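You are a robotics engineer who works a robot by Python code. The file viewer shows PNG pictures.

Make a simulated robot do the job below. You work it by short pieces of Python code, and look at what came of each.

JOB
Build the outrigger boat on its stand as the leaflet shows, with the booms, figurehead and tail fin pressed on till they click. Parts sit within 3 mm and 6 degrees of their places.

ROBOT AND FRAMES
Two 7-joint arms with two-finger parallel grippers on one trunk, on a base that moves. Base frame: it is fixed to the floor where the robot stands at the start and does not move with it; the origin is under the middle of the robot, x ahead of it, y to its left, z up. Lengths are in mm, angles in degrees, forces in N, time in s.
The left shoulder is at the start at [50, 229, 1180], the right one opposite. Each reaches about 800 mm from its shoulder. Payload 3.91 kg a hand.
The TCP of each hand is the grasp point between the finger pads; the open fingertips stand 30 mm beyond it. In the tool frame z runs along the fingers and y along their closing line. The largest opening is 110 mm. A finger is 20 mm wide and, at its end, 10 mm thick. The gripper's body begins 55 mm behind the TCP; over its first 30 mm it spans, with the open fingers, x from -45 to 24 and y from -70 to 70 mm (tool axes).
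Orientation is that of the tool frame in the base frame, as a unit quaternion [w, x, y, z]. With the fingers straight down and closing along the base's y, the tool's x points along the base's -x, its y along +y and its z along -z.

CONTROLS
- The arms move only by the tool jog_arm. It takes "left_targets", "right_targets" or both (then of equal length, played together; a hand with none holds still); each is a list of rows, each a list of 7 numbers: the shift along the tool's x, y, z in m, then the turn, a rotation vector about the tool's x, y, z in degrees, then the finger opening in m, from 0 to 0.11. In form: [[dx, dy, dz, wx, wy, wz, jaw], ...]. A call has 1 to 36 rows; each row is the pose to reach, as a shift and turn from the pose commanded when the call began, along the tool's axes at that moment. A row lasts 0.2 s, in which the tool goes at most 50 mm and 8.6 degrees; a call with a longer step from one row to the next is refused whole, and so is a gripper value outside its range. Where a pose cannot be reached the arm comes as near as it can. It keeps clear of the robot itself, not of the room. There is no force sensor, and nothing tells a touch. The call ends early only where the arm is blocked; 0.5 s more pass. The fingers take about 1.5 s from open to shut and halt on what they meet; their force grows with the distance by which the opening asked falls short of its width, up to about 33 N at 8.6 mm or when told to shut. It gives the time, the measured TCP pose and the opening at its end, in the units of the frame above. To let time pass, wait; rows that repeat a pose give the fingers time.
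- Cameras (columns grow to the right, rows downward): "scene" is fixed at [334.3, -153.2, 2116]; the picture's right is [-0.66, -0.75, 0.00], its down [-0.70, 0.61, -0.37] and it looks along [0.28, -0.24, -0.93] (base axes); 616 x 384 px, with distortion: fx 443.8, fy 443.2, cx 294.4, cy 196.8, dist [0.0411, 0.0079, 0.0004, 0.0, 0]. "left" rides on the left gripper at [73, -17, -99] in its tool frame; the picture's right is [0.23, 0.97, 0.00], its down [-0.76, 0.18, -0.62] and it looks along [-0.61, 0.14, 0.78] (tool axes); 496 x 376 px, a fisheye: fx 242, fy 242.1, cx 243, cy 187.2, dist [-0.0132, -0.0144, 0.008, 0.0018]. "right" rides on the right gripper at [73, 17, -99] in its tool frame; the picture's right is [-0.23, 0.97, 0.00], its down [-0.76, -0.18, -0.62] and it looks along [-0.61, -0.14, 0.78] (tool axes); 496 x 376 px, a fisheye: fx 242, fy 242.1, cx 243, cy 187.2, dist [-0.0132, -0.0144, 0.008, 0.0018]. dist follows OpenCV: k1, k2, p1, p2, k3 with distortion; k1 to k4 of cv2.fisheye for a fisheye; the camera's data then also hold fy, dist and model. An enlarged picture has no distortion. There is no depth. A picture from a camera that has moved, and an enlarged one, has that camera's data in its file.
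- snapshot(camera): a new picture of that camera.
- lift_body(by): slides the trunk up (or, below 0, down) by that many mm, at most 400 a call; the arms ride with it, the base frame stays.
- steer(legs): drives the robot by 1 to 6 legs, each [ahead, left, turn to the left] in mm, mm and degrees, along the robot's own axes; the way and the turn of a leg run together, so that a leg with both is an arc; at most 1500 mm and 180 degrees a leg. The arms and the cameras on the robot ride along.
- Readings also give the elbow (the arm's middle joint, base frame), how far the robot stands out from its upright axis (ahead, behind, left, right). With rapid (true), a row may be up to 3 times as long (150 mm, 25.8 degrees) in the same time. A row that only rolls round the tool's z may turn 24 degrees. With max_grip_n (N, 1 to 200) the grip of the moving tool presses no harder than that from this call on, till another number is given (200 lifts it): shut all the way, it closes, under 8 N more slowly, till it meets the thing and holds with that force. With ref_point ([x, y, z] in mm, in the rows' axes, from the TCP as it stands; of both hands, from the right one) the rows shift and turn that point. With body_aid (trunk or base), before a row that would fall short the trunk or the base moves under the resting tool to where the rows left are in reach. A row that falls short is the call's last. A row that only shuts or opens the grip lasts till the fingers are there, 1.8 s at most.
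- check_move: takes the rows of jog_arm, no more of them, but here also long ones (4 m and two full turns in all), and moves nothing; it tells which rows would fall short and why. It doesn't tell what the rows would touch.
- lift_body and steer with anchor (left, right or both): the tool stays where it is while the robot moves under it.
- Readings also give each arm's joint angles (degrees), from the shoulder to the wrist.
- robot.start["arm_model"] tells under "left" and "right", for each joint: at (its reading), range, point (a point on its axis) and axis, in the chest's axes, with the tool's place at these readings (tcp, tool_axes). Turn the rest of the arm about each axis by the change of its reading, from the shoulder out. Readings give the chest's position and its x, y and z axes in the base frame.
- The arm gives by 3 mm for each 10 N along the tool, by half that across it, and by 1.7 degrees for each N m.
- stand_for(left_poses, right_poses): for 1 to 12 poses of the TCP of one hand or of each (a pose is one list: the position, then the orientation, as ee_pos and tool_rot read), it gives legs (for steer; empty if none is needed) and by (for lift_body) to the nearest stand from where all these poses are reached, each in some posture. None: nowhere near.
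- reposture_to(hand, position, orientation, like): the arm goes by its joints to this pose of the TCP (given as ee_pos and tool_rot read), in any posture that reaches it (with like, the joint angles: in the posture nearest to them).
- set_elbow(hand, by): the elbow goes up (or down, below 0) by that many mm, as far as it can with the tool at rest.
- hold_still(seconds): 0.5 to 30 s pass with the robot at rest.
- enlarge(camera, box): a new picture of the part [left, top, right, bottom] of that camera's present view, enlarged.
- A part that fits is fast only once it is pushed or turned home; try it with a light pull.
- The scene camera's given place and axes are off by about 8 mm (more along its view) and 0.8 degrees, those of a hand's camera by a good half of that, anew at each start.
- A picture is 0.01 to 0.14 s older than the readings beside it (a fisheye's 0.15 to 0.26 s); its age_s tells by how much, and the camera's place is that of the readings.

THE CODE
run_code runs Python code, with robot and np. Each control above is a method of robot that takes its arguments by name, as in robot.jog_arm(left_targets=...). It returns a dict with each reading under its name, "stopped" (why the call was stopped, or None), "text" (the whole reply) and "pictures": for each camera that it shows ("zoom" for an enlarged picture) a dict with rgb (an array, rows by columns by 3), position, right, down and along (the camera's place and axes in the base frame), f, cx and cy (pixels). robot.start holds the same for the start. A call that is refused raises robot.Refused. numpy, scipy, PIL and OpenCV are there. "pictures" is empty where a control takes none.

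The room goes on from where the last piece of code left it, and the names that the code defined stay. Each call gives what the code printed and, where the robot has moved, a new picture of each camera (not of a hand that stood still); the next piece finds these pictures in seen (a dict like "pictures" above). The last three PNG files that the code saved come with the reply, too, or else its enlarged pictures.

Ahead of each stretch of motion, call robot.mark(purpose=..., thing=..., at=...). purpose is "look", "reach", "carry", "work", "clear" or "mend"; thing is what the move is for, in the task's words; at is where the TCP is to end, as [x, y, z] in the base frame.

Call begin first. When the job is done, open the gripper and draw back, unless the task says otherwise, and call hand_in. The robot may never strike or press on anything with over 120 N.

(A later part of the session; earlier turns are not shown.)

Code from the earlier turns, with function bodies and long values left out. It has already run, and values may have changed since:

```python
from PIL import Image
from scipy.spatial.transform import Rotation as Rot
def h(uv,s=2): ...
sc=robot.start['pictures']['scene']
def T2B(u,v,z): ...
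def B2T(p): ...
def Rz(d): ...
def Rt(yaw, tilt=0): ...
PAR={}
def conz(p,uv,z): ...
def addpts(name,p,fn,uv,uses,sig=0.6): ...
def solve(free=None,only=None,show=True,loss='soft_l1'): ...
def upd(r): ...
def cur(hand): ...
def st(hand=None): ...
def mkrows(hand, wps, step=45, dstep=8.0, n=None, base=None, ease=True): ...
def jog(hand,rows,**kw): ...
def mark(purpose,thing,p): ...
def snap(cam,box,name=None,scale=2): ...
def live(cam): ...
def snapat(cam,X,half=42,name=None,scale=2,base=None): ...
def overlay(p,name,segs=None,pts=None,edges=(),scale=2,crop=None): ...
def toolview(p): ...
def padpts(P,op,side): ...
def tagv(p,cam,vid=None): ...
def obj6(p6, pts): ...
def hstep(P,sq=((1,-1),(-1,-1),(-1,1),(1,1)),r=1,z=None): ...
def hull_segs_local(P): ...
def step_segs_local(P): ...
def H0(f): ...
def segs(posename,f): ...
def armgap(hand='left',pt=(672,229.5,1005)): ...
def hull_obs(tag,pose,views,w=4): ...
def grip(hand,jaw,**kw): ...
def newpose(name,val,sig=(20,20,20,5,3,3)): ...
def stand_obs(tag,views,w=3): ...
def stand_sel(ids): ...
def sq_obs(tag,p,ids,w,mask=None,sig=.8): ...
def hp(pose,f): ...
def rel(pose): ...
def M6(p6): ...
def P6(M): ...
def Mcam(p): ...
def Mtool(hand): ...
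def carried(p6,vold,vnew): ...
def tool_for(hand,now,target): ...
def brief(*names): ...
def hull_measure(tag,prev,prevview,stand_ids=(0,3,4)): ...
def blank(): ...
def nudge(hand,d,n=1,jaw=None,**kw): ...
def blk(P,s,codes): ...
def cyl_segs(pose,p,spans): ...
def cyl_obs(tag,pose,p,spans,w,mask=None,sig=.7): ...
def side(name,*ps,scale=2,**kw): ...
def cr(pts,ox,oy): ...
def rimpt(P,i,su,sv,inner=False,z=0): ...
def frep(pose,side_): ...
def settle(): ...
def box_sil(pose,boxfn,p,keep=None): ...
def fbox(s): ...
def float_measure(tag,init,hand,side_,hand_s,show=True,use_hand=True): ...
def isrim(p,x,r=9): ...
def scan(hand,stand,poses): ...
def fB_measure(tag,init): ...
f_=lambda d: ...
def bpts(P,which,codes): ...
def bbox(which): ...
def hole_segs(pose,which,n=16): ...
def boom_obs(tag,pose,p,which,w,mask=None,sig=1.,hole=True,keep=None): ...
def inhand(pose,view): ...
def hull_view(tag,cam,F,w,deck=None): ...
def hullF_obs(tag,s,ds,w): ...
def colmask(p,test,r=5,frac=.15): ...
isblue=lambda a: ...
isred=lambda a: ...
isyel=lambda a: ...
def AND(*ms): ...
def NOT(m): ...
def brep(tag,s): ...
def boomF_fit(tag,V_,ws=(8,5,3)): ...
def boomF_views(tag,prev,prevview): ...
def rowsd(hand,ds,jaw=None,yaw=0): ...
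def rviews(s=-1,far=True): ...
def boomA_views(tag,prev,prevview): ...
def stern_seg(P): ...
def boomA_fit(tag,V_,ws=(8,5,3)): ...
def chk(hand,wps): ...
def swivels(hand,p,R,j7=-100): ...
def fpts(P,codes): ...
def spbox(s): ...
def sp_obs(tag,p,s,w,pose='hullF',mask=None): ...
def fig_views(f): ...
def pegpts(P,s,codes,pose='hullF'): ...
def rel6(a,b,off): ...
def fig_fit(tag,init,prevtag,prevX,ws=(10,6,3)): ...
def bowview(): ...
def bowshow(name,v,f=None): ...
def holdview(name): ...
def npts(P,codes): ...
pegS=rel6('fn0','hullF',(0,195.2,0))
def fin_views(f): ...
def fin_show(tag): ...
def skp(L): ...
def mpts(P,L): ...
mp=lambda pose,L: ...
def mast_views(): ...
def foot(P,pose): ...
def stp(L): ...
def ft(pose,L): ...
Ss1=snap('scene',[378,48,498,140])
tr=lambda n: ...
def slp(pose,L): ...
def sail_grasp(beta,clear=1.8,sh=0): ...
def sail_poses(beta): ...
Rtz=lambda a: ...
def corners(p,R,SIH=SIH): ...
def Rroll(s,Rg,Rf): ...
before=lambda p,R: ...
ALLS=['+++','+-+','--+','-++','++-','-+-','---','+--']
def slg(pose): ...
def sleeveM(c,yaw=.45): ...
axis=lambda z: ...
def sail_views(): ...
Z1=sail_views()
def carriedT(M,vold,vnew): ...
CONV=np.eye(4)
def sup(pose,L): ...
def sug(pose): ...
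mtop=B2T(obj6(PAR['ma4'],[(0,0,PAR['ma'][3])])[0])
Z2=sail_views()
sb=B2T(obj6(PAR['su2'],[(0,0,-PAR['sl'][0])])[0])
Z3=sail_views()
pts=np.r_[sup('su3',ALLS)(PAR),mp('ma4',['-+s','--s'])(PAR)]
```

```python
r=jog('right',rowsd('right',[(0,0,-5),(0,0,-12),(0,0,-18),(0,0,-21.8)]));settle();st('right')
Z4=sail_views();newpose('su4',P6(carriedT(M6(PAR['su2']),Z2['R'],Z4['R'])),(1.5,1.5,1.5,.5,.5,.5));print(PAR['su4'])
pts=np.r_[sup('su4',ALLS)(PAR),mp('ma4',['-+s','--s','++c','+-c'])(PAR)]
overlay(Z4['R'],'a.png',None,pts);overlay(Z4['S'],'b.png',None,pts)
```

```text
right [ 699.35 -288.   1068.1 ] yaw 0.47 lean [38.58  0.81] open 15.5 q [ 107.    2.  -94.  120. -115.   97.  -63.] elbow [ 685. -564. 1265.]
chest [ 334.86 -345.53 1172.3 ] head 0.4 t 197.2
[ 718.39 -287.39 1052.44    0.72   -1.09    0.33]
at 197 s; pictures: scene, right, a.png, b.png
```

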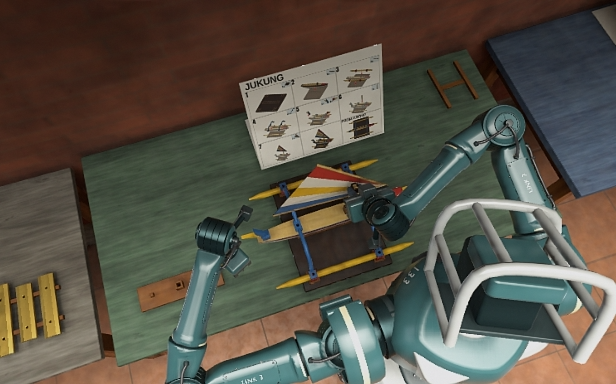

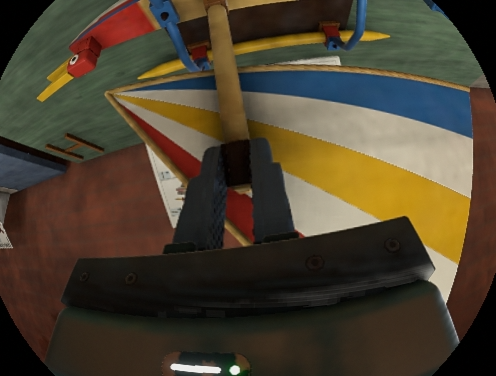

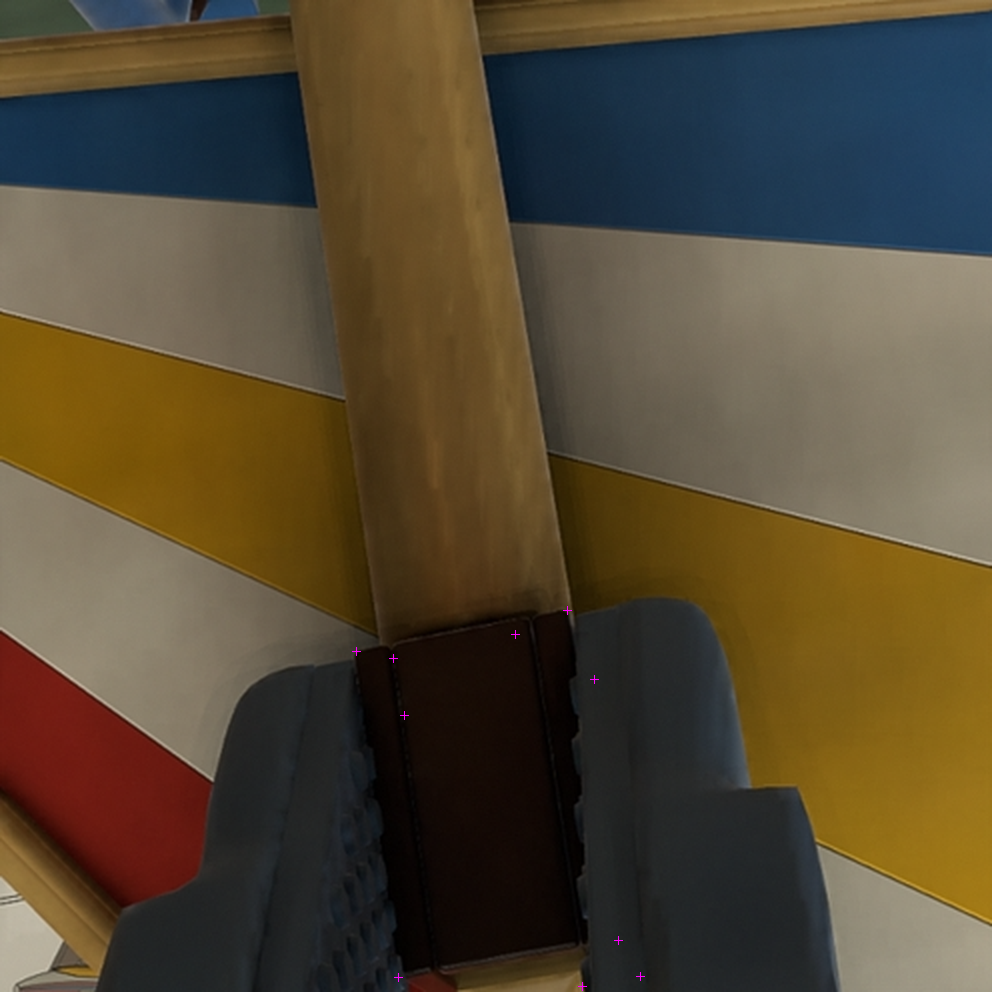

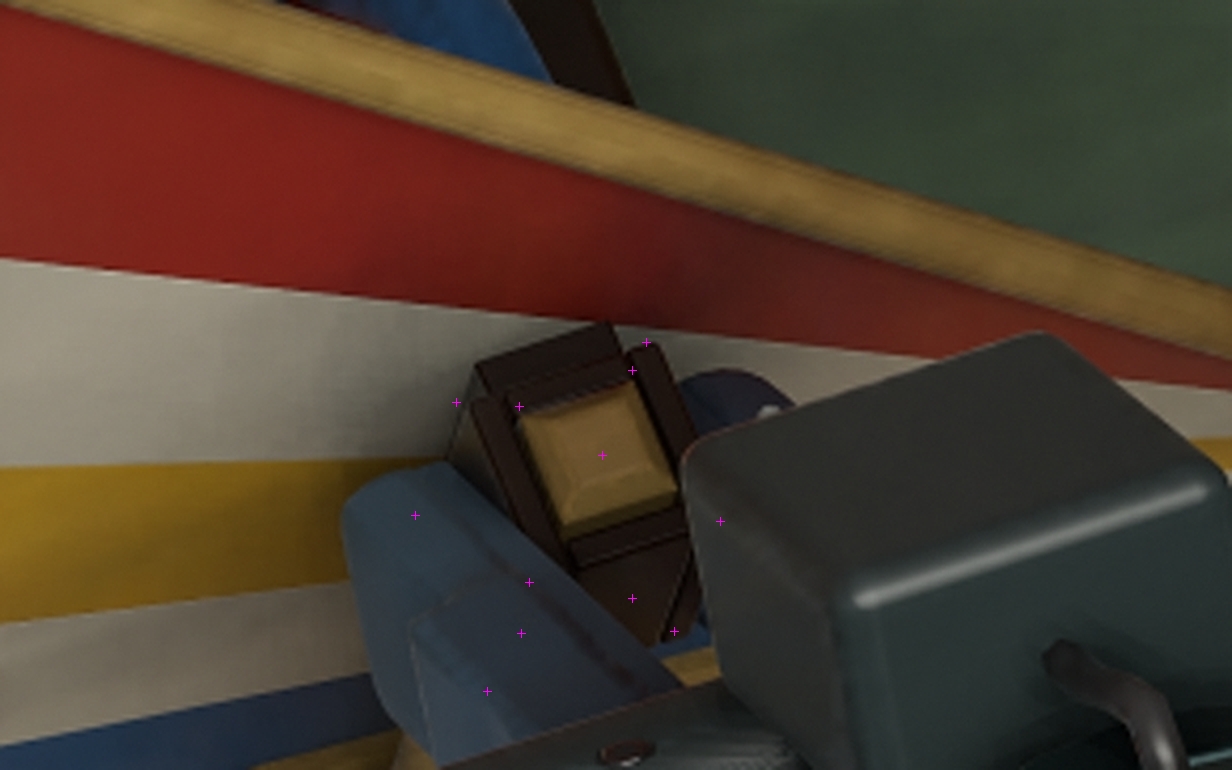

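```python
mark('clear','sail',(720,-600,1070))
r=grip('right',40);upd(robot.hold_still(seconds=1.0));st('right')
Z5=sail_views();Z5w=snap('right',[130,0,330,200])
overlay(Z5['R'],'a.png',None,pts);overlay(Z5['S'],'b.png',None,pts);overlay(Z5w,'c.png')
```

```text
right [ 700.59 -288.12 1064.7 ] yaw 0.87 lean [38.55  0.42] open 39.9 q [ 107.    2.  -95.  120. -114.   97.  -64.] elbow [ 684. -562. 1265.]
chest [ 335.05 -345.46 1172.2 ] head 0.4 t 197.9
right [ 700.59 -288.12 1064.8 ] yaw 0.87 lean [38.55  0.42] open 39.9 q [ 107.    2.  -95.  120. -114.   97.  -64.] elbow [ 684. -562. 1265.]
chest [ 335.09 -345.55 1172.2 ] head 0.4 t 198.9
at 199 s; pictures: scene, right, a.png, b.png, c.png
```

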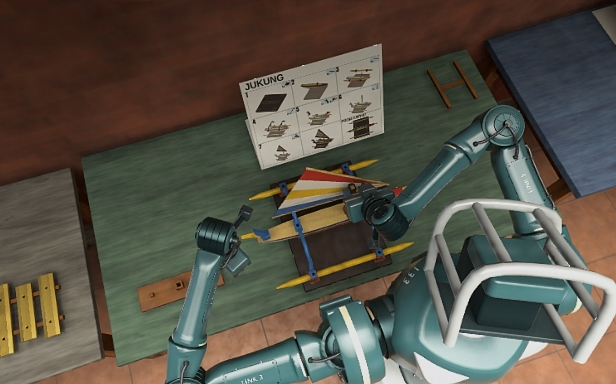

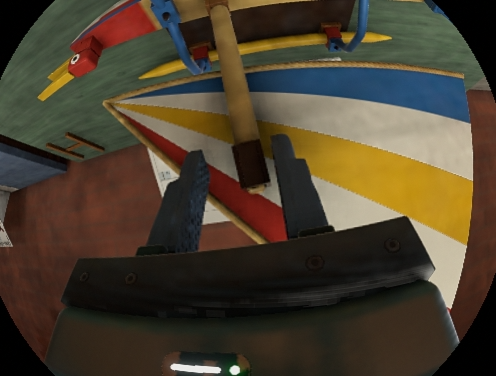

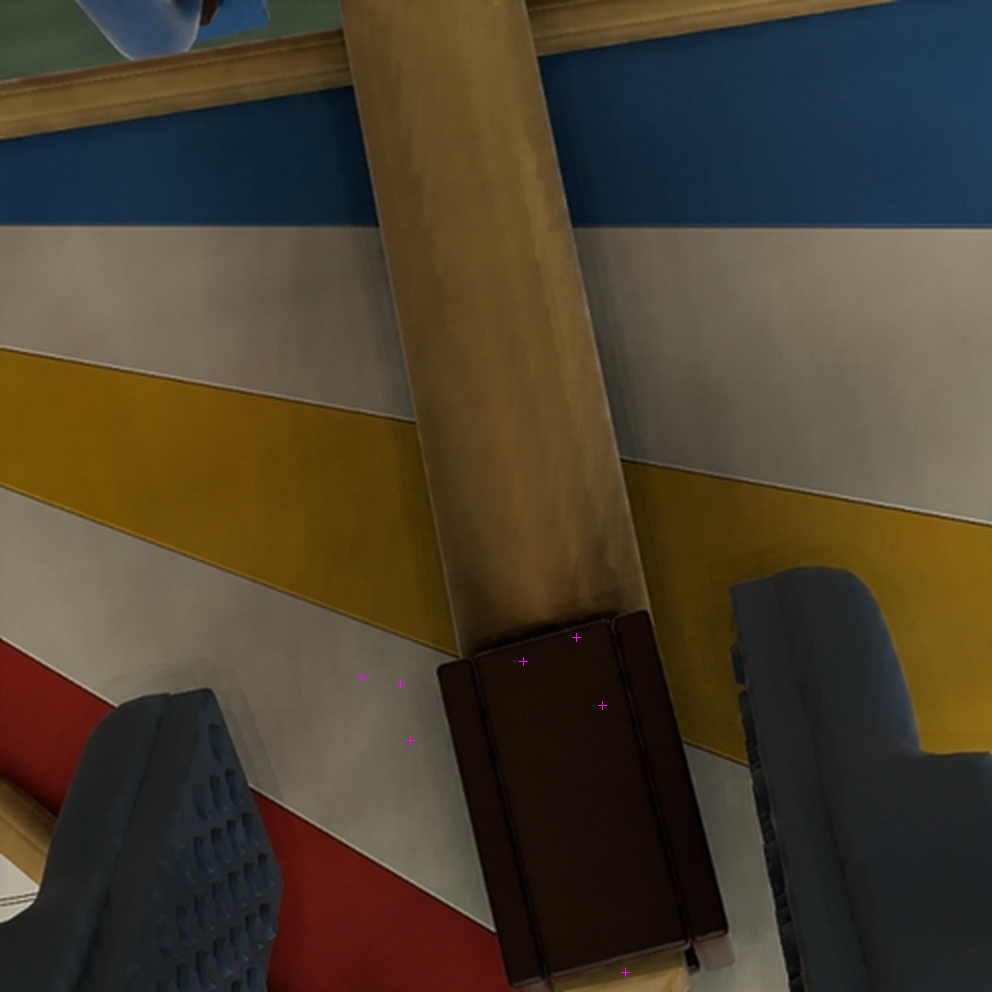

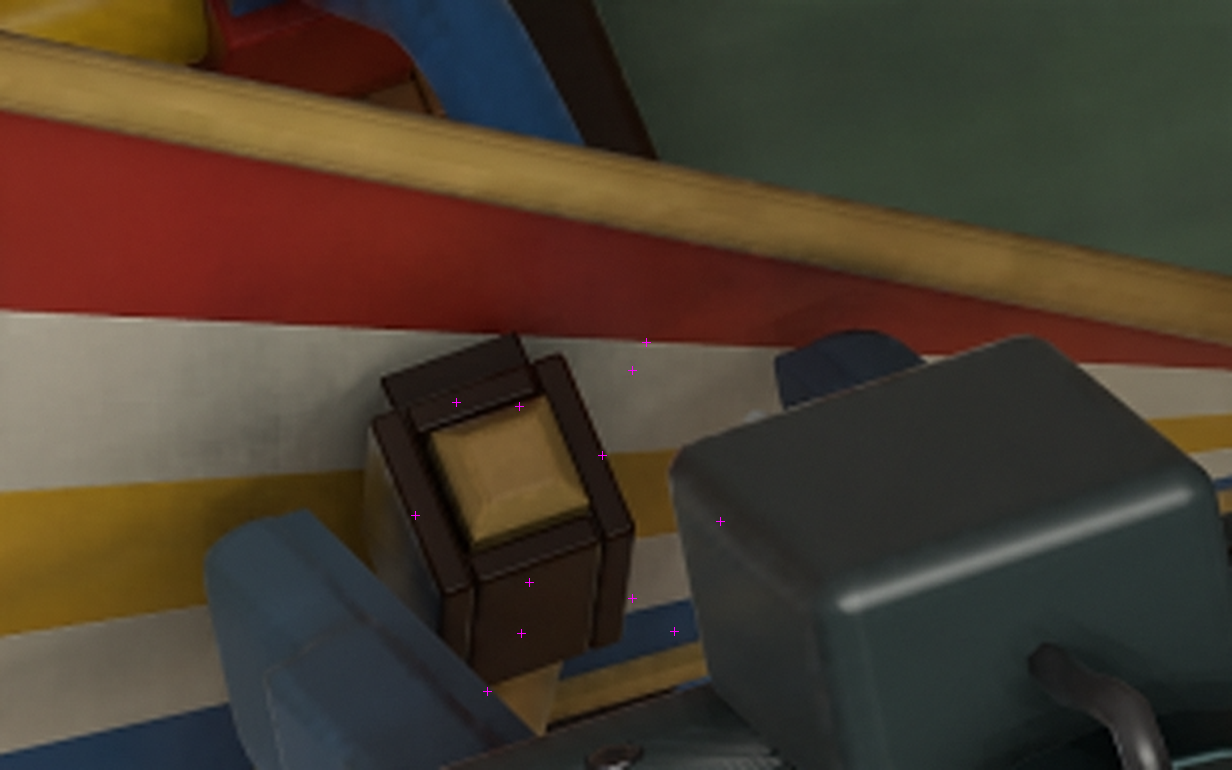

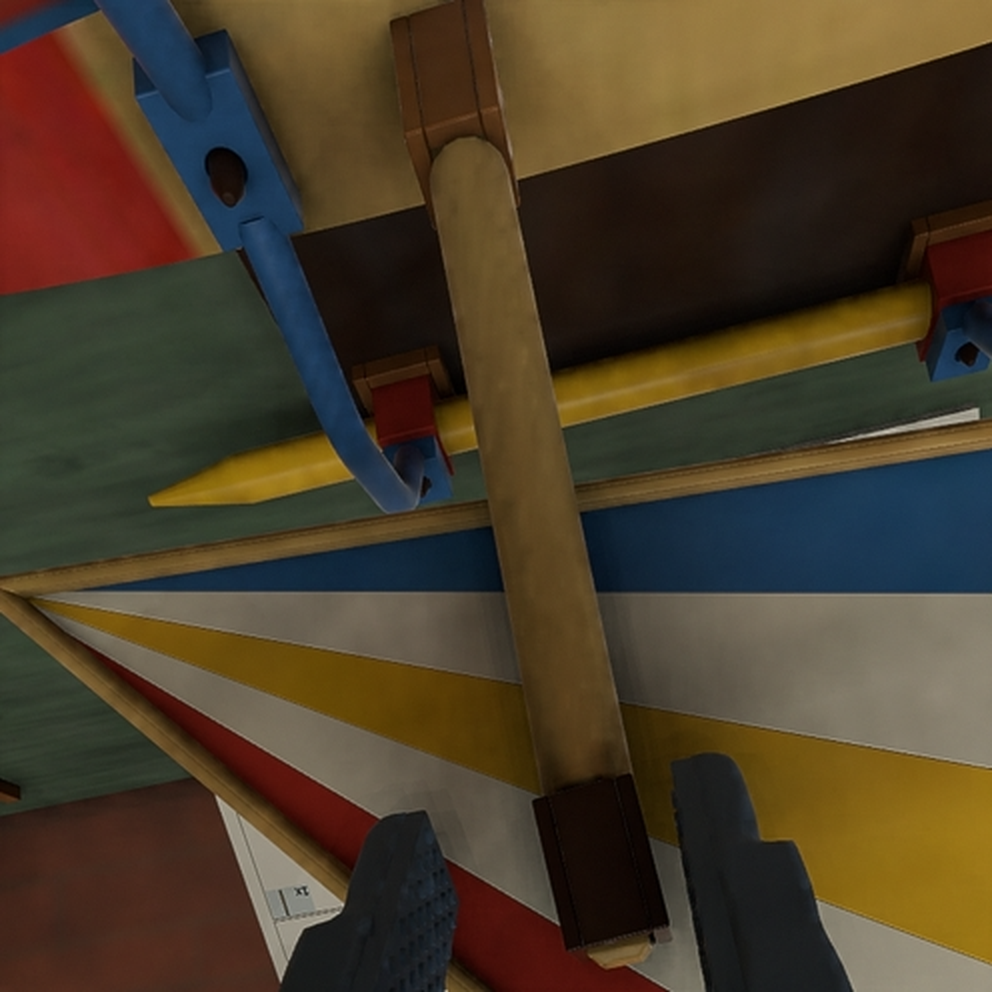

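```python
t0=B2T(cur('right')[0]);R0=cur('right')[1];az=B2T(R0[:,2])
wps=[(t0-az*18+[0,2,0],R0,44),(t0-az*48+[0,0,0],R0,48),((655,-350,1108),Rt(0,34),50),((665,-440,1105),Rt(0,20),50),((700,-540,1090),Rt(0,10),50),((730,-600,1075),Rt(0,8),50)]
rows=mkrows('right',wps,step=40);t,R=cur('right');print(np.round([B2T(t+R@np.array(x[:3])*1000) for x in rows]))
c=robot.check_move(right_targets=rows)['text'];print(c)
if 'every row is in reach' in c:
    r=jog('right',rows);print(r['stopped']);settle();st()
    Fin=snap('scene',[225,130,435,300]);side('a.png',Fin,scale=2)
```

```text
[[ 687. -286. 1080.]
 [ 663. -296. 1103.]
 [ 656. -333. 1108.]
 [ 656. -371. 1108.]
 [ 660. -409. 1107.]
 [ 666. -446. 1105.]
 [ 677. -483. 1100.]
 [ 691. -518. 1094.]
 [ 705. -552. 1087.]
 [ 722. -585. 1079.]
 [ 730. -600. 1075.]]
every row is in reach
None
left [ 631.54   55.25 1099.9 ] yaw 116.36 lean [ 0.11 -0.04] open 29.7 q [105.  92. -80. 124. -76. 110. -30.] elbow [ 391.  194. 1181.]
right [ 731.29 -600.1  1074.6 ] yaw 0.12 lean [7.78 0.18] open 50.1 q [  99.   64.  -83.  122.  -85.   97. -122.] elbow [ 540. -843. 1203.]
chest [ 335.83 -346.54 1175.1 ] head 0.4 t 202.2
at 202 s; pictures: scene, right, a.png
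```

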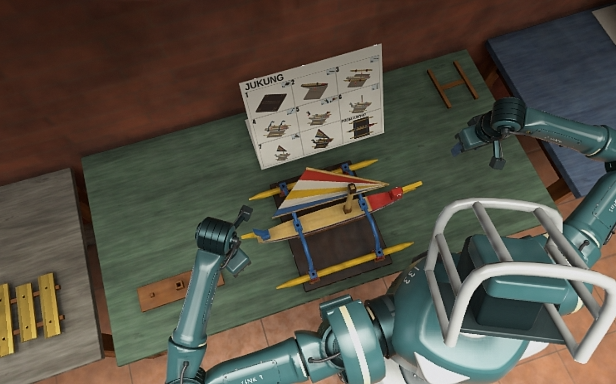

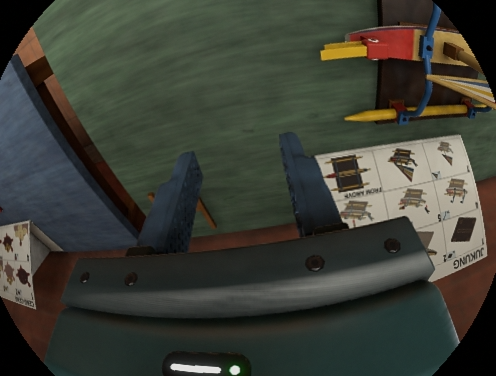

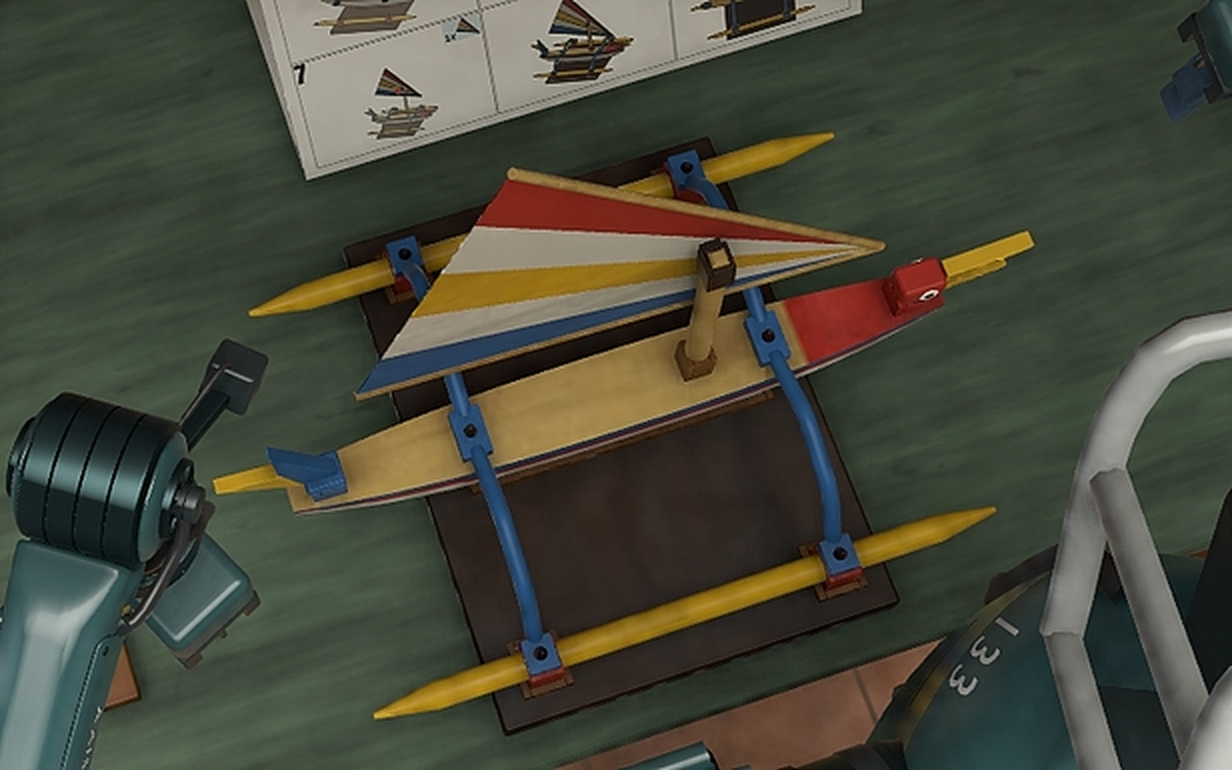

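```python
FR=live('right')
E1=snapat('scene',T2B(719,-281,1060),20,base=sc);E2=snapat('scene',T2B(719,-288,895),20,base=sc);E3=snapat('scene',T2B(719,-434,890),22,base=sc);E4=snapat('scene',T2B(718,-43,890),22,base=sc)
E5=snapat('right',T2B(719,-434,890),30,base=FR);E6=snapat('right',T2B(719,-300,905),36,base=FR);E7=snap('scene',[262,155,398,240])
def grid(name,ims,n=2):
    w=max(i.width for i in ims);hh=max(i.height for i in ims);G_=Image.new('RGB',(w*n,hh*((len(ims)+n-1)//n)))
    for k,i in enumerate(ims): G_.paste(i,((k%n)*w,(k//n)*hh))
    G_.save(name)
grid('a.png',[overlay(E1,None,scale=1),overlay(E2,None,None,stp(['-+t','--t','++t','-+b','--b','++b'])(PAR),scale=1),overlay(E3,None,scale=1),overlay(E4,None,None,obj6(np.r_[pegS[:4],0,0],npts(PAR,['--b','-+b','++b','-+t','--t'])),scale=1)])
side('b.png',E5,E6,scale=2);side('c.png',E7,scale=2)
```

```text
at 202 s; pictures: a.png, b.png, c.png
```

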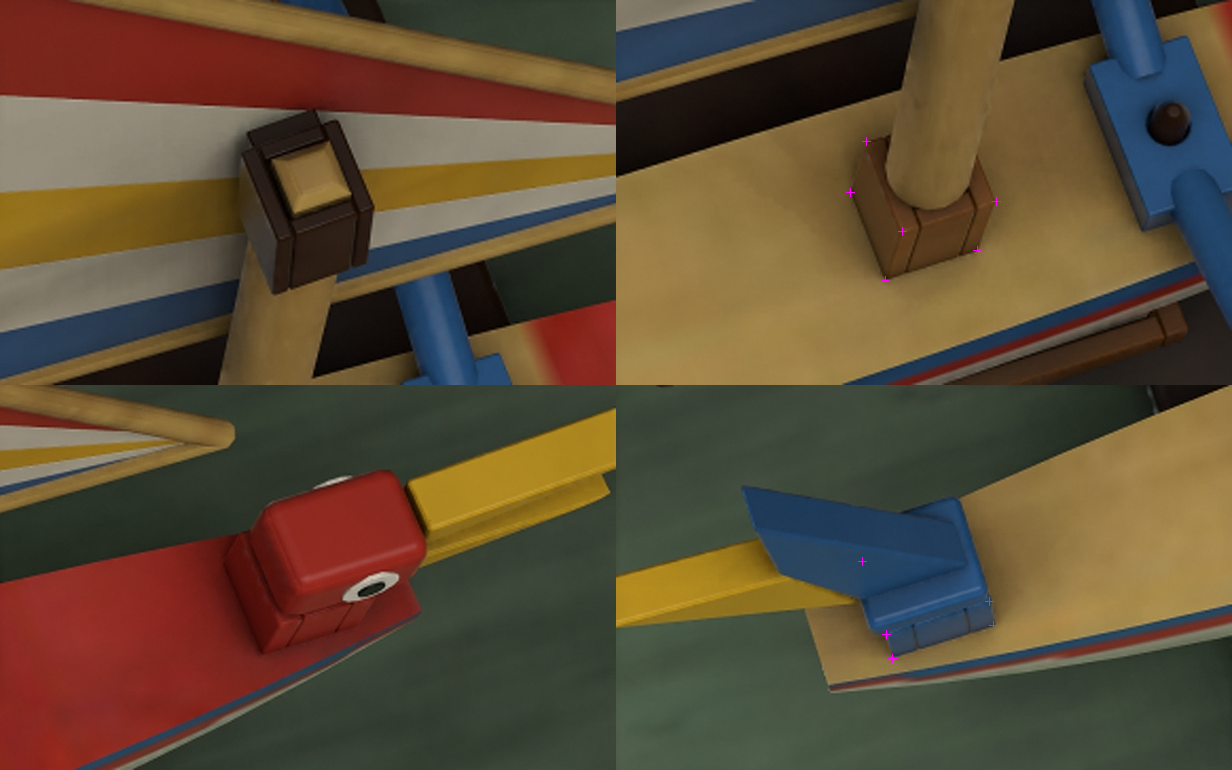

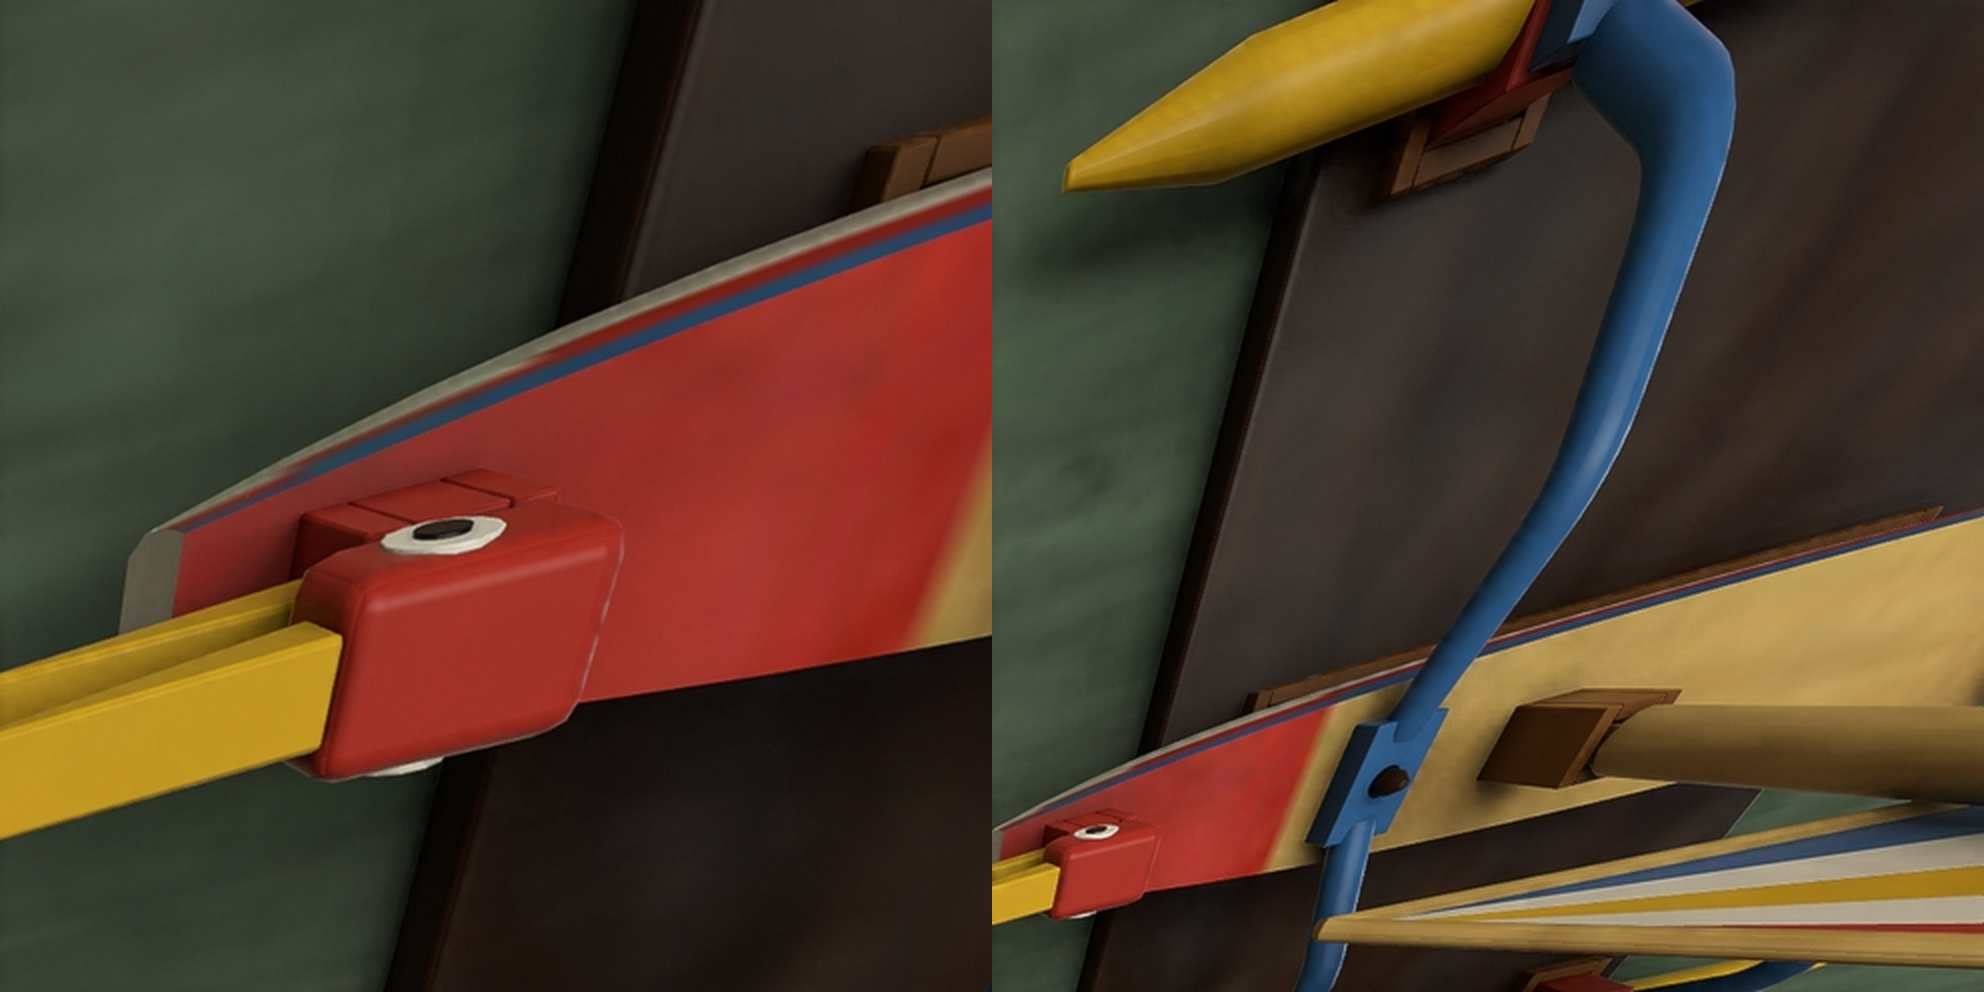

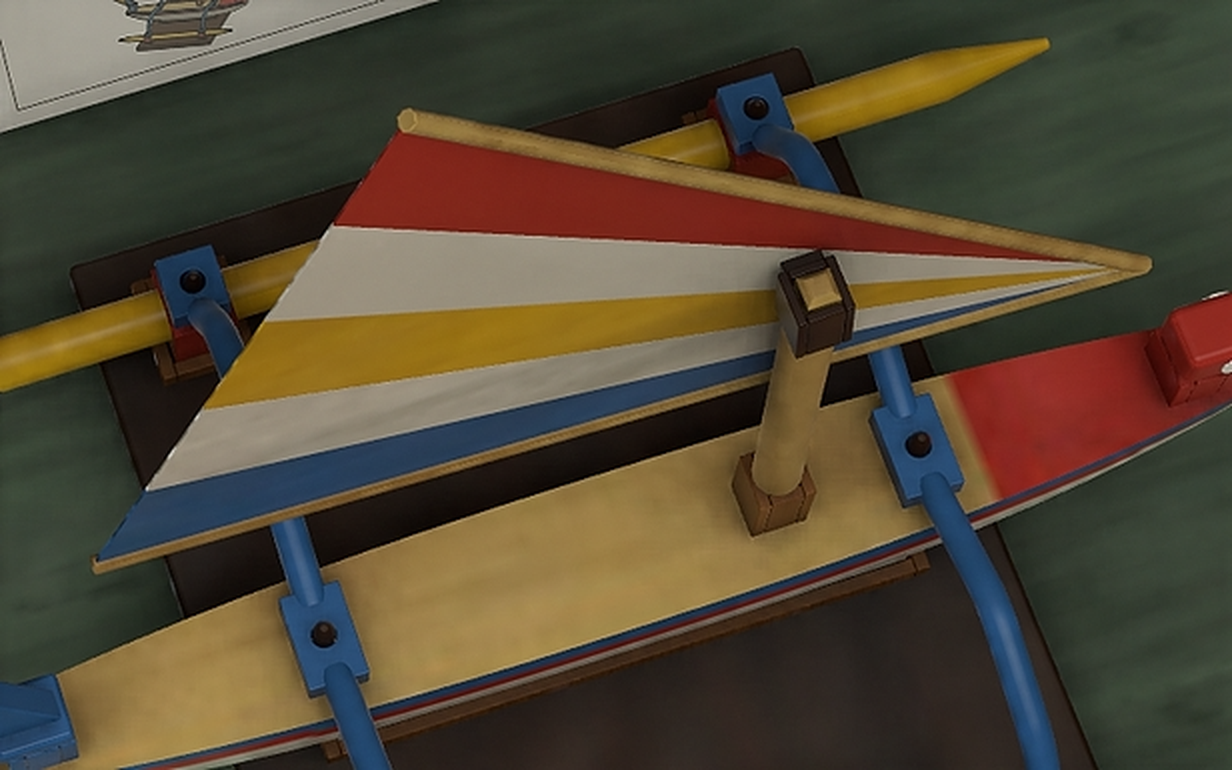

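```python
Mi=np.linalg.inv(M6(PAR['sl0'])@CONV);SU={k:(Mi@np.r_[conz(Ss1,h(uv),813.5)[0],1])[:3] for k,uv in dict(tip=(178,245),blue=(963,115),red=(996,656)).items()};print(SU)
newpose('suF',[719.3,-281,1052,0,0,-4],(10,10,.7,8,8,8))
addpts('sF_1',E7,lambda P:obj6(P['suF'],[SU['red'],SU['blue'],SU['tip']]),h([(407,122),(96,567),(1151,264)]),['suF'],1.5)
addpts('sF_2',E1,sup('suF',['+++','+-+','--+','-++','-+-','---']),[(243,152),(338,120),(374,207),(278,239),(275,294),(368,262)],['suF'],1.5)
addpts('sF_3',E6,lambda P:obj6(P['suF'],[SU['tip']]),h([(324,932)]),['suF'],2)
newpose('maF',[719.16,-288.6,879.4,0,0,-2],(.4,.4,.3,5,5,5))
addpts('sF_m',E1,mp('maF',['++c','+-c','--c','-+c']),[(271,161),(329,141),(351,194),(293,214)],['maF'],1.0)
solve(free=['suF','maF'],only=['sF_'])
ang=lambda A,B:np.degrees(Rot.from_matrix(A[:3,:3].T@B[:3,:3]).magnitude())
Mh_=M6(PAR['hullF']);Mm=M6(PAR['maF']);Msu=M6(PAR['suF'])
print('mast vs hull',ang(Mh_,Mm),'sail vs mast',ang(Mm,Msu),'sail vs hull',ang(Mh_,Msu))
print('sleeve in mast frame',(np.linalg.inv(Mm)@Msu)[:3,3],'nominal',PAR['ma'][1]+PAR['sl'][0]);blank()
```

```text
{'tip': array([  11.75, -115.8 ,  -98.66]), 'blue': array([ 10.34, 215.52, -41.85]), 'red': array([ 10.82, 102.91, 187.99])}
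maF [ 719.16 -288.62  879.41    0.89    0.1    -2.34] +- [0.4  0.4  0.3  0.71 0.13 0.13]
suF [ 719.36 -281.9  1052.03    0.      0.93   -5.36] +- [0.21 0.17 0.56 0.2  0.23 0.18]
{'sF_1': 0.63, 'sF_2': 0.58, 'sF_3': 1.46, 'sF_m': 0.51}
mast vs hull 2.3598466711204633 sail vs mast 3.253601200278844 sail vs hull 5.3977105687128475
sleeve in mast frame [  0.02  -0.34 172.76] nominal 172.5161670390202
at 202 s; pictures: z.png
```

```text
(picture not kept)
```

Request:
hand_in()

```text
Handed in.
```

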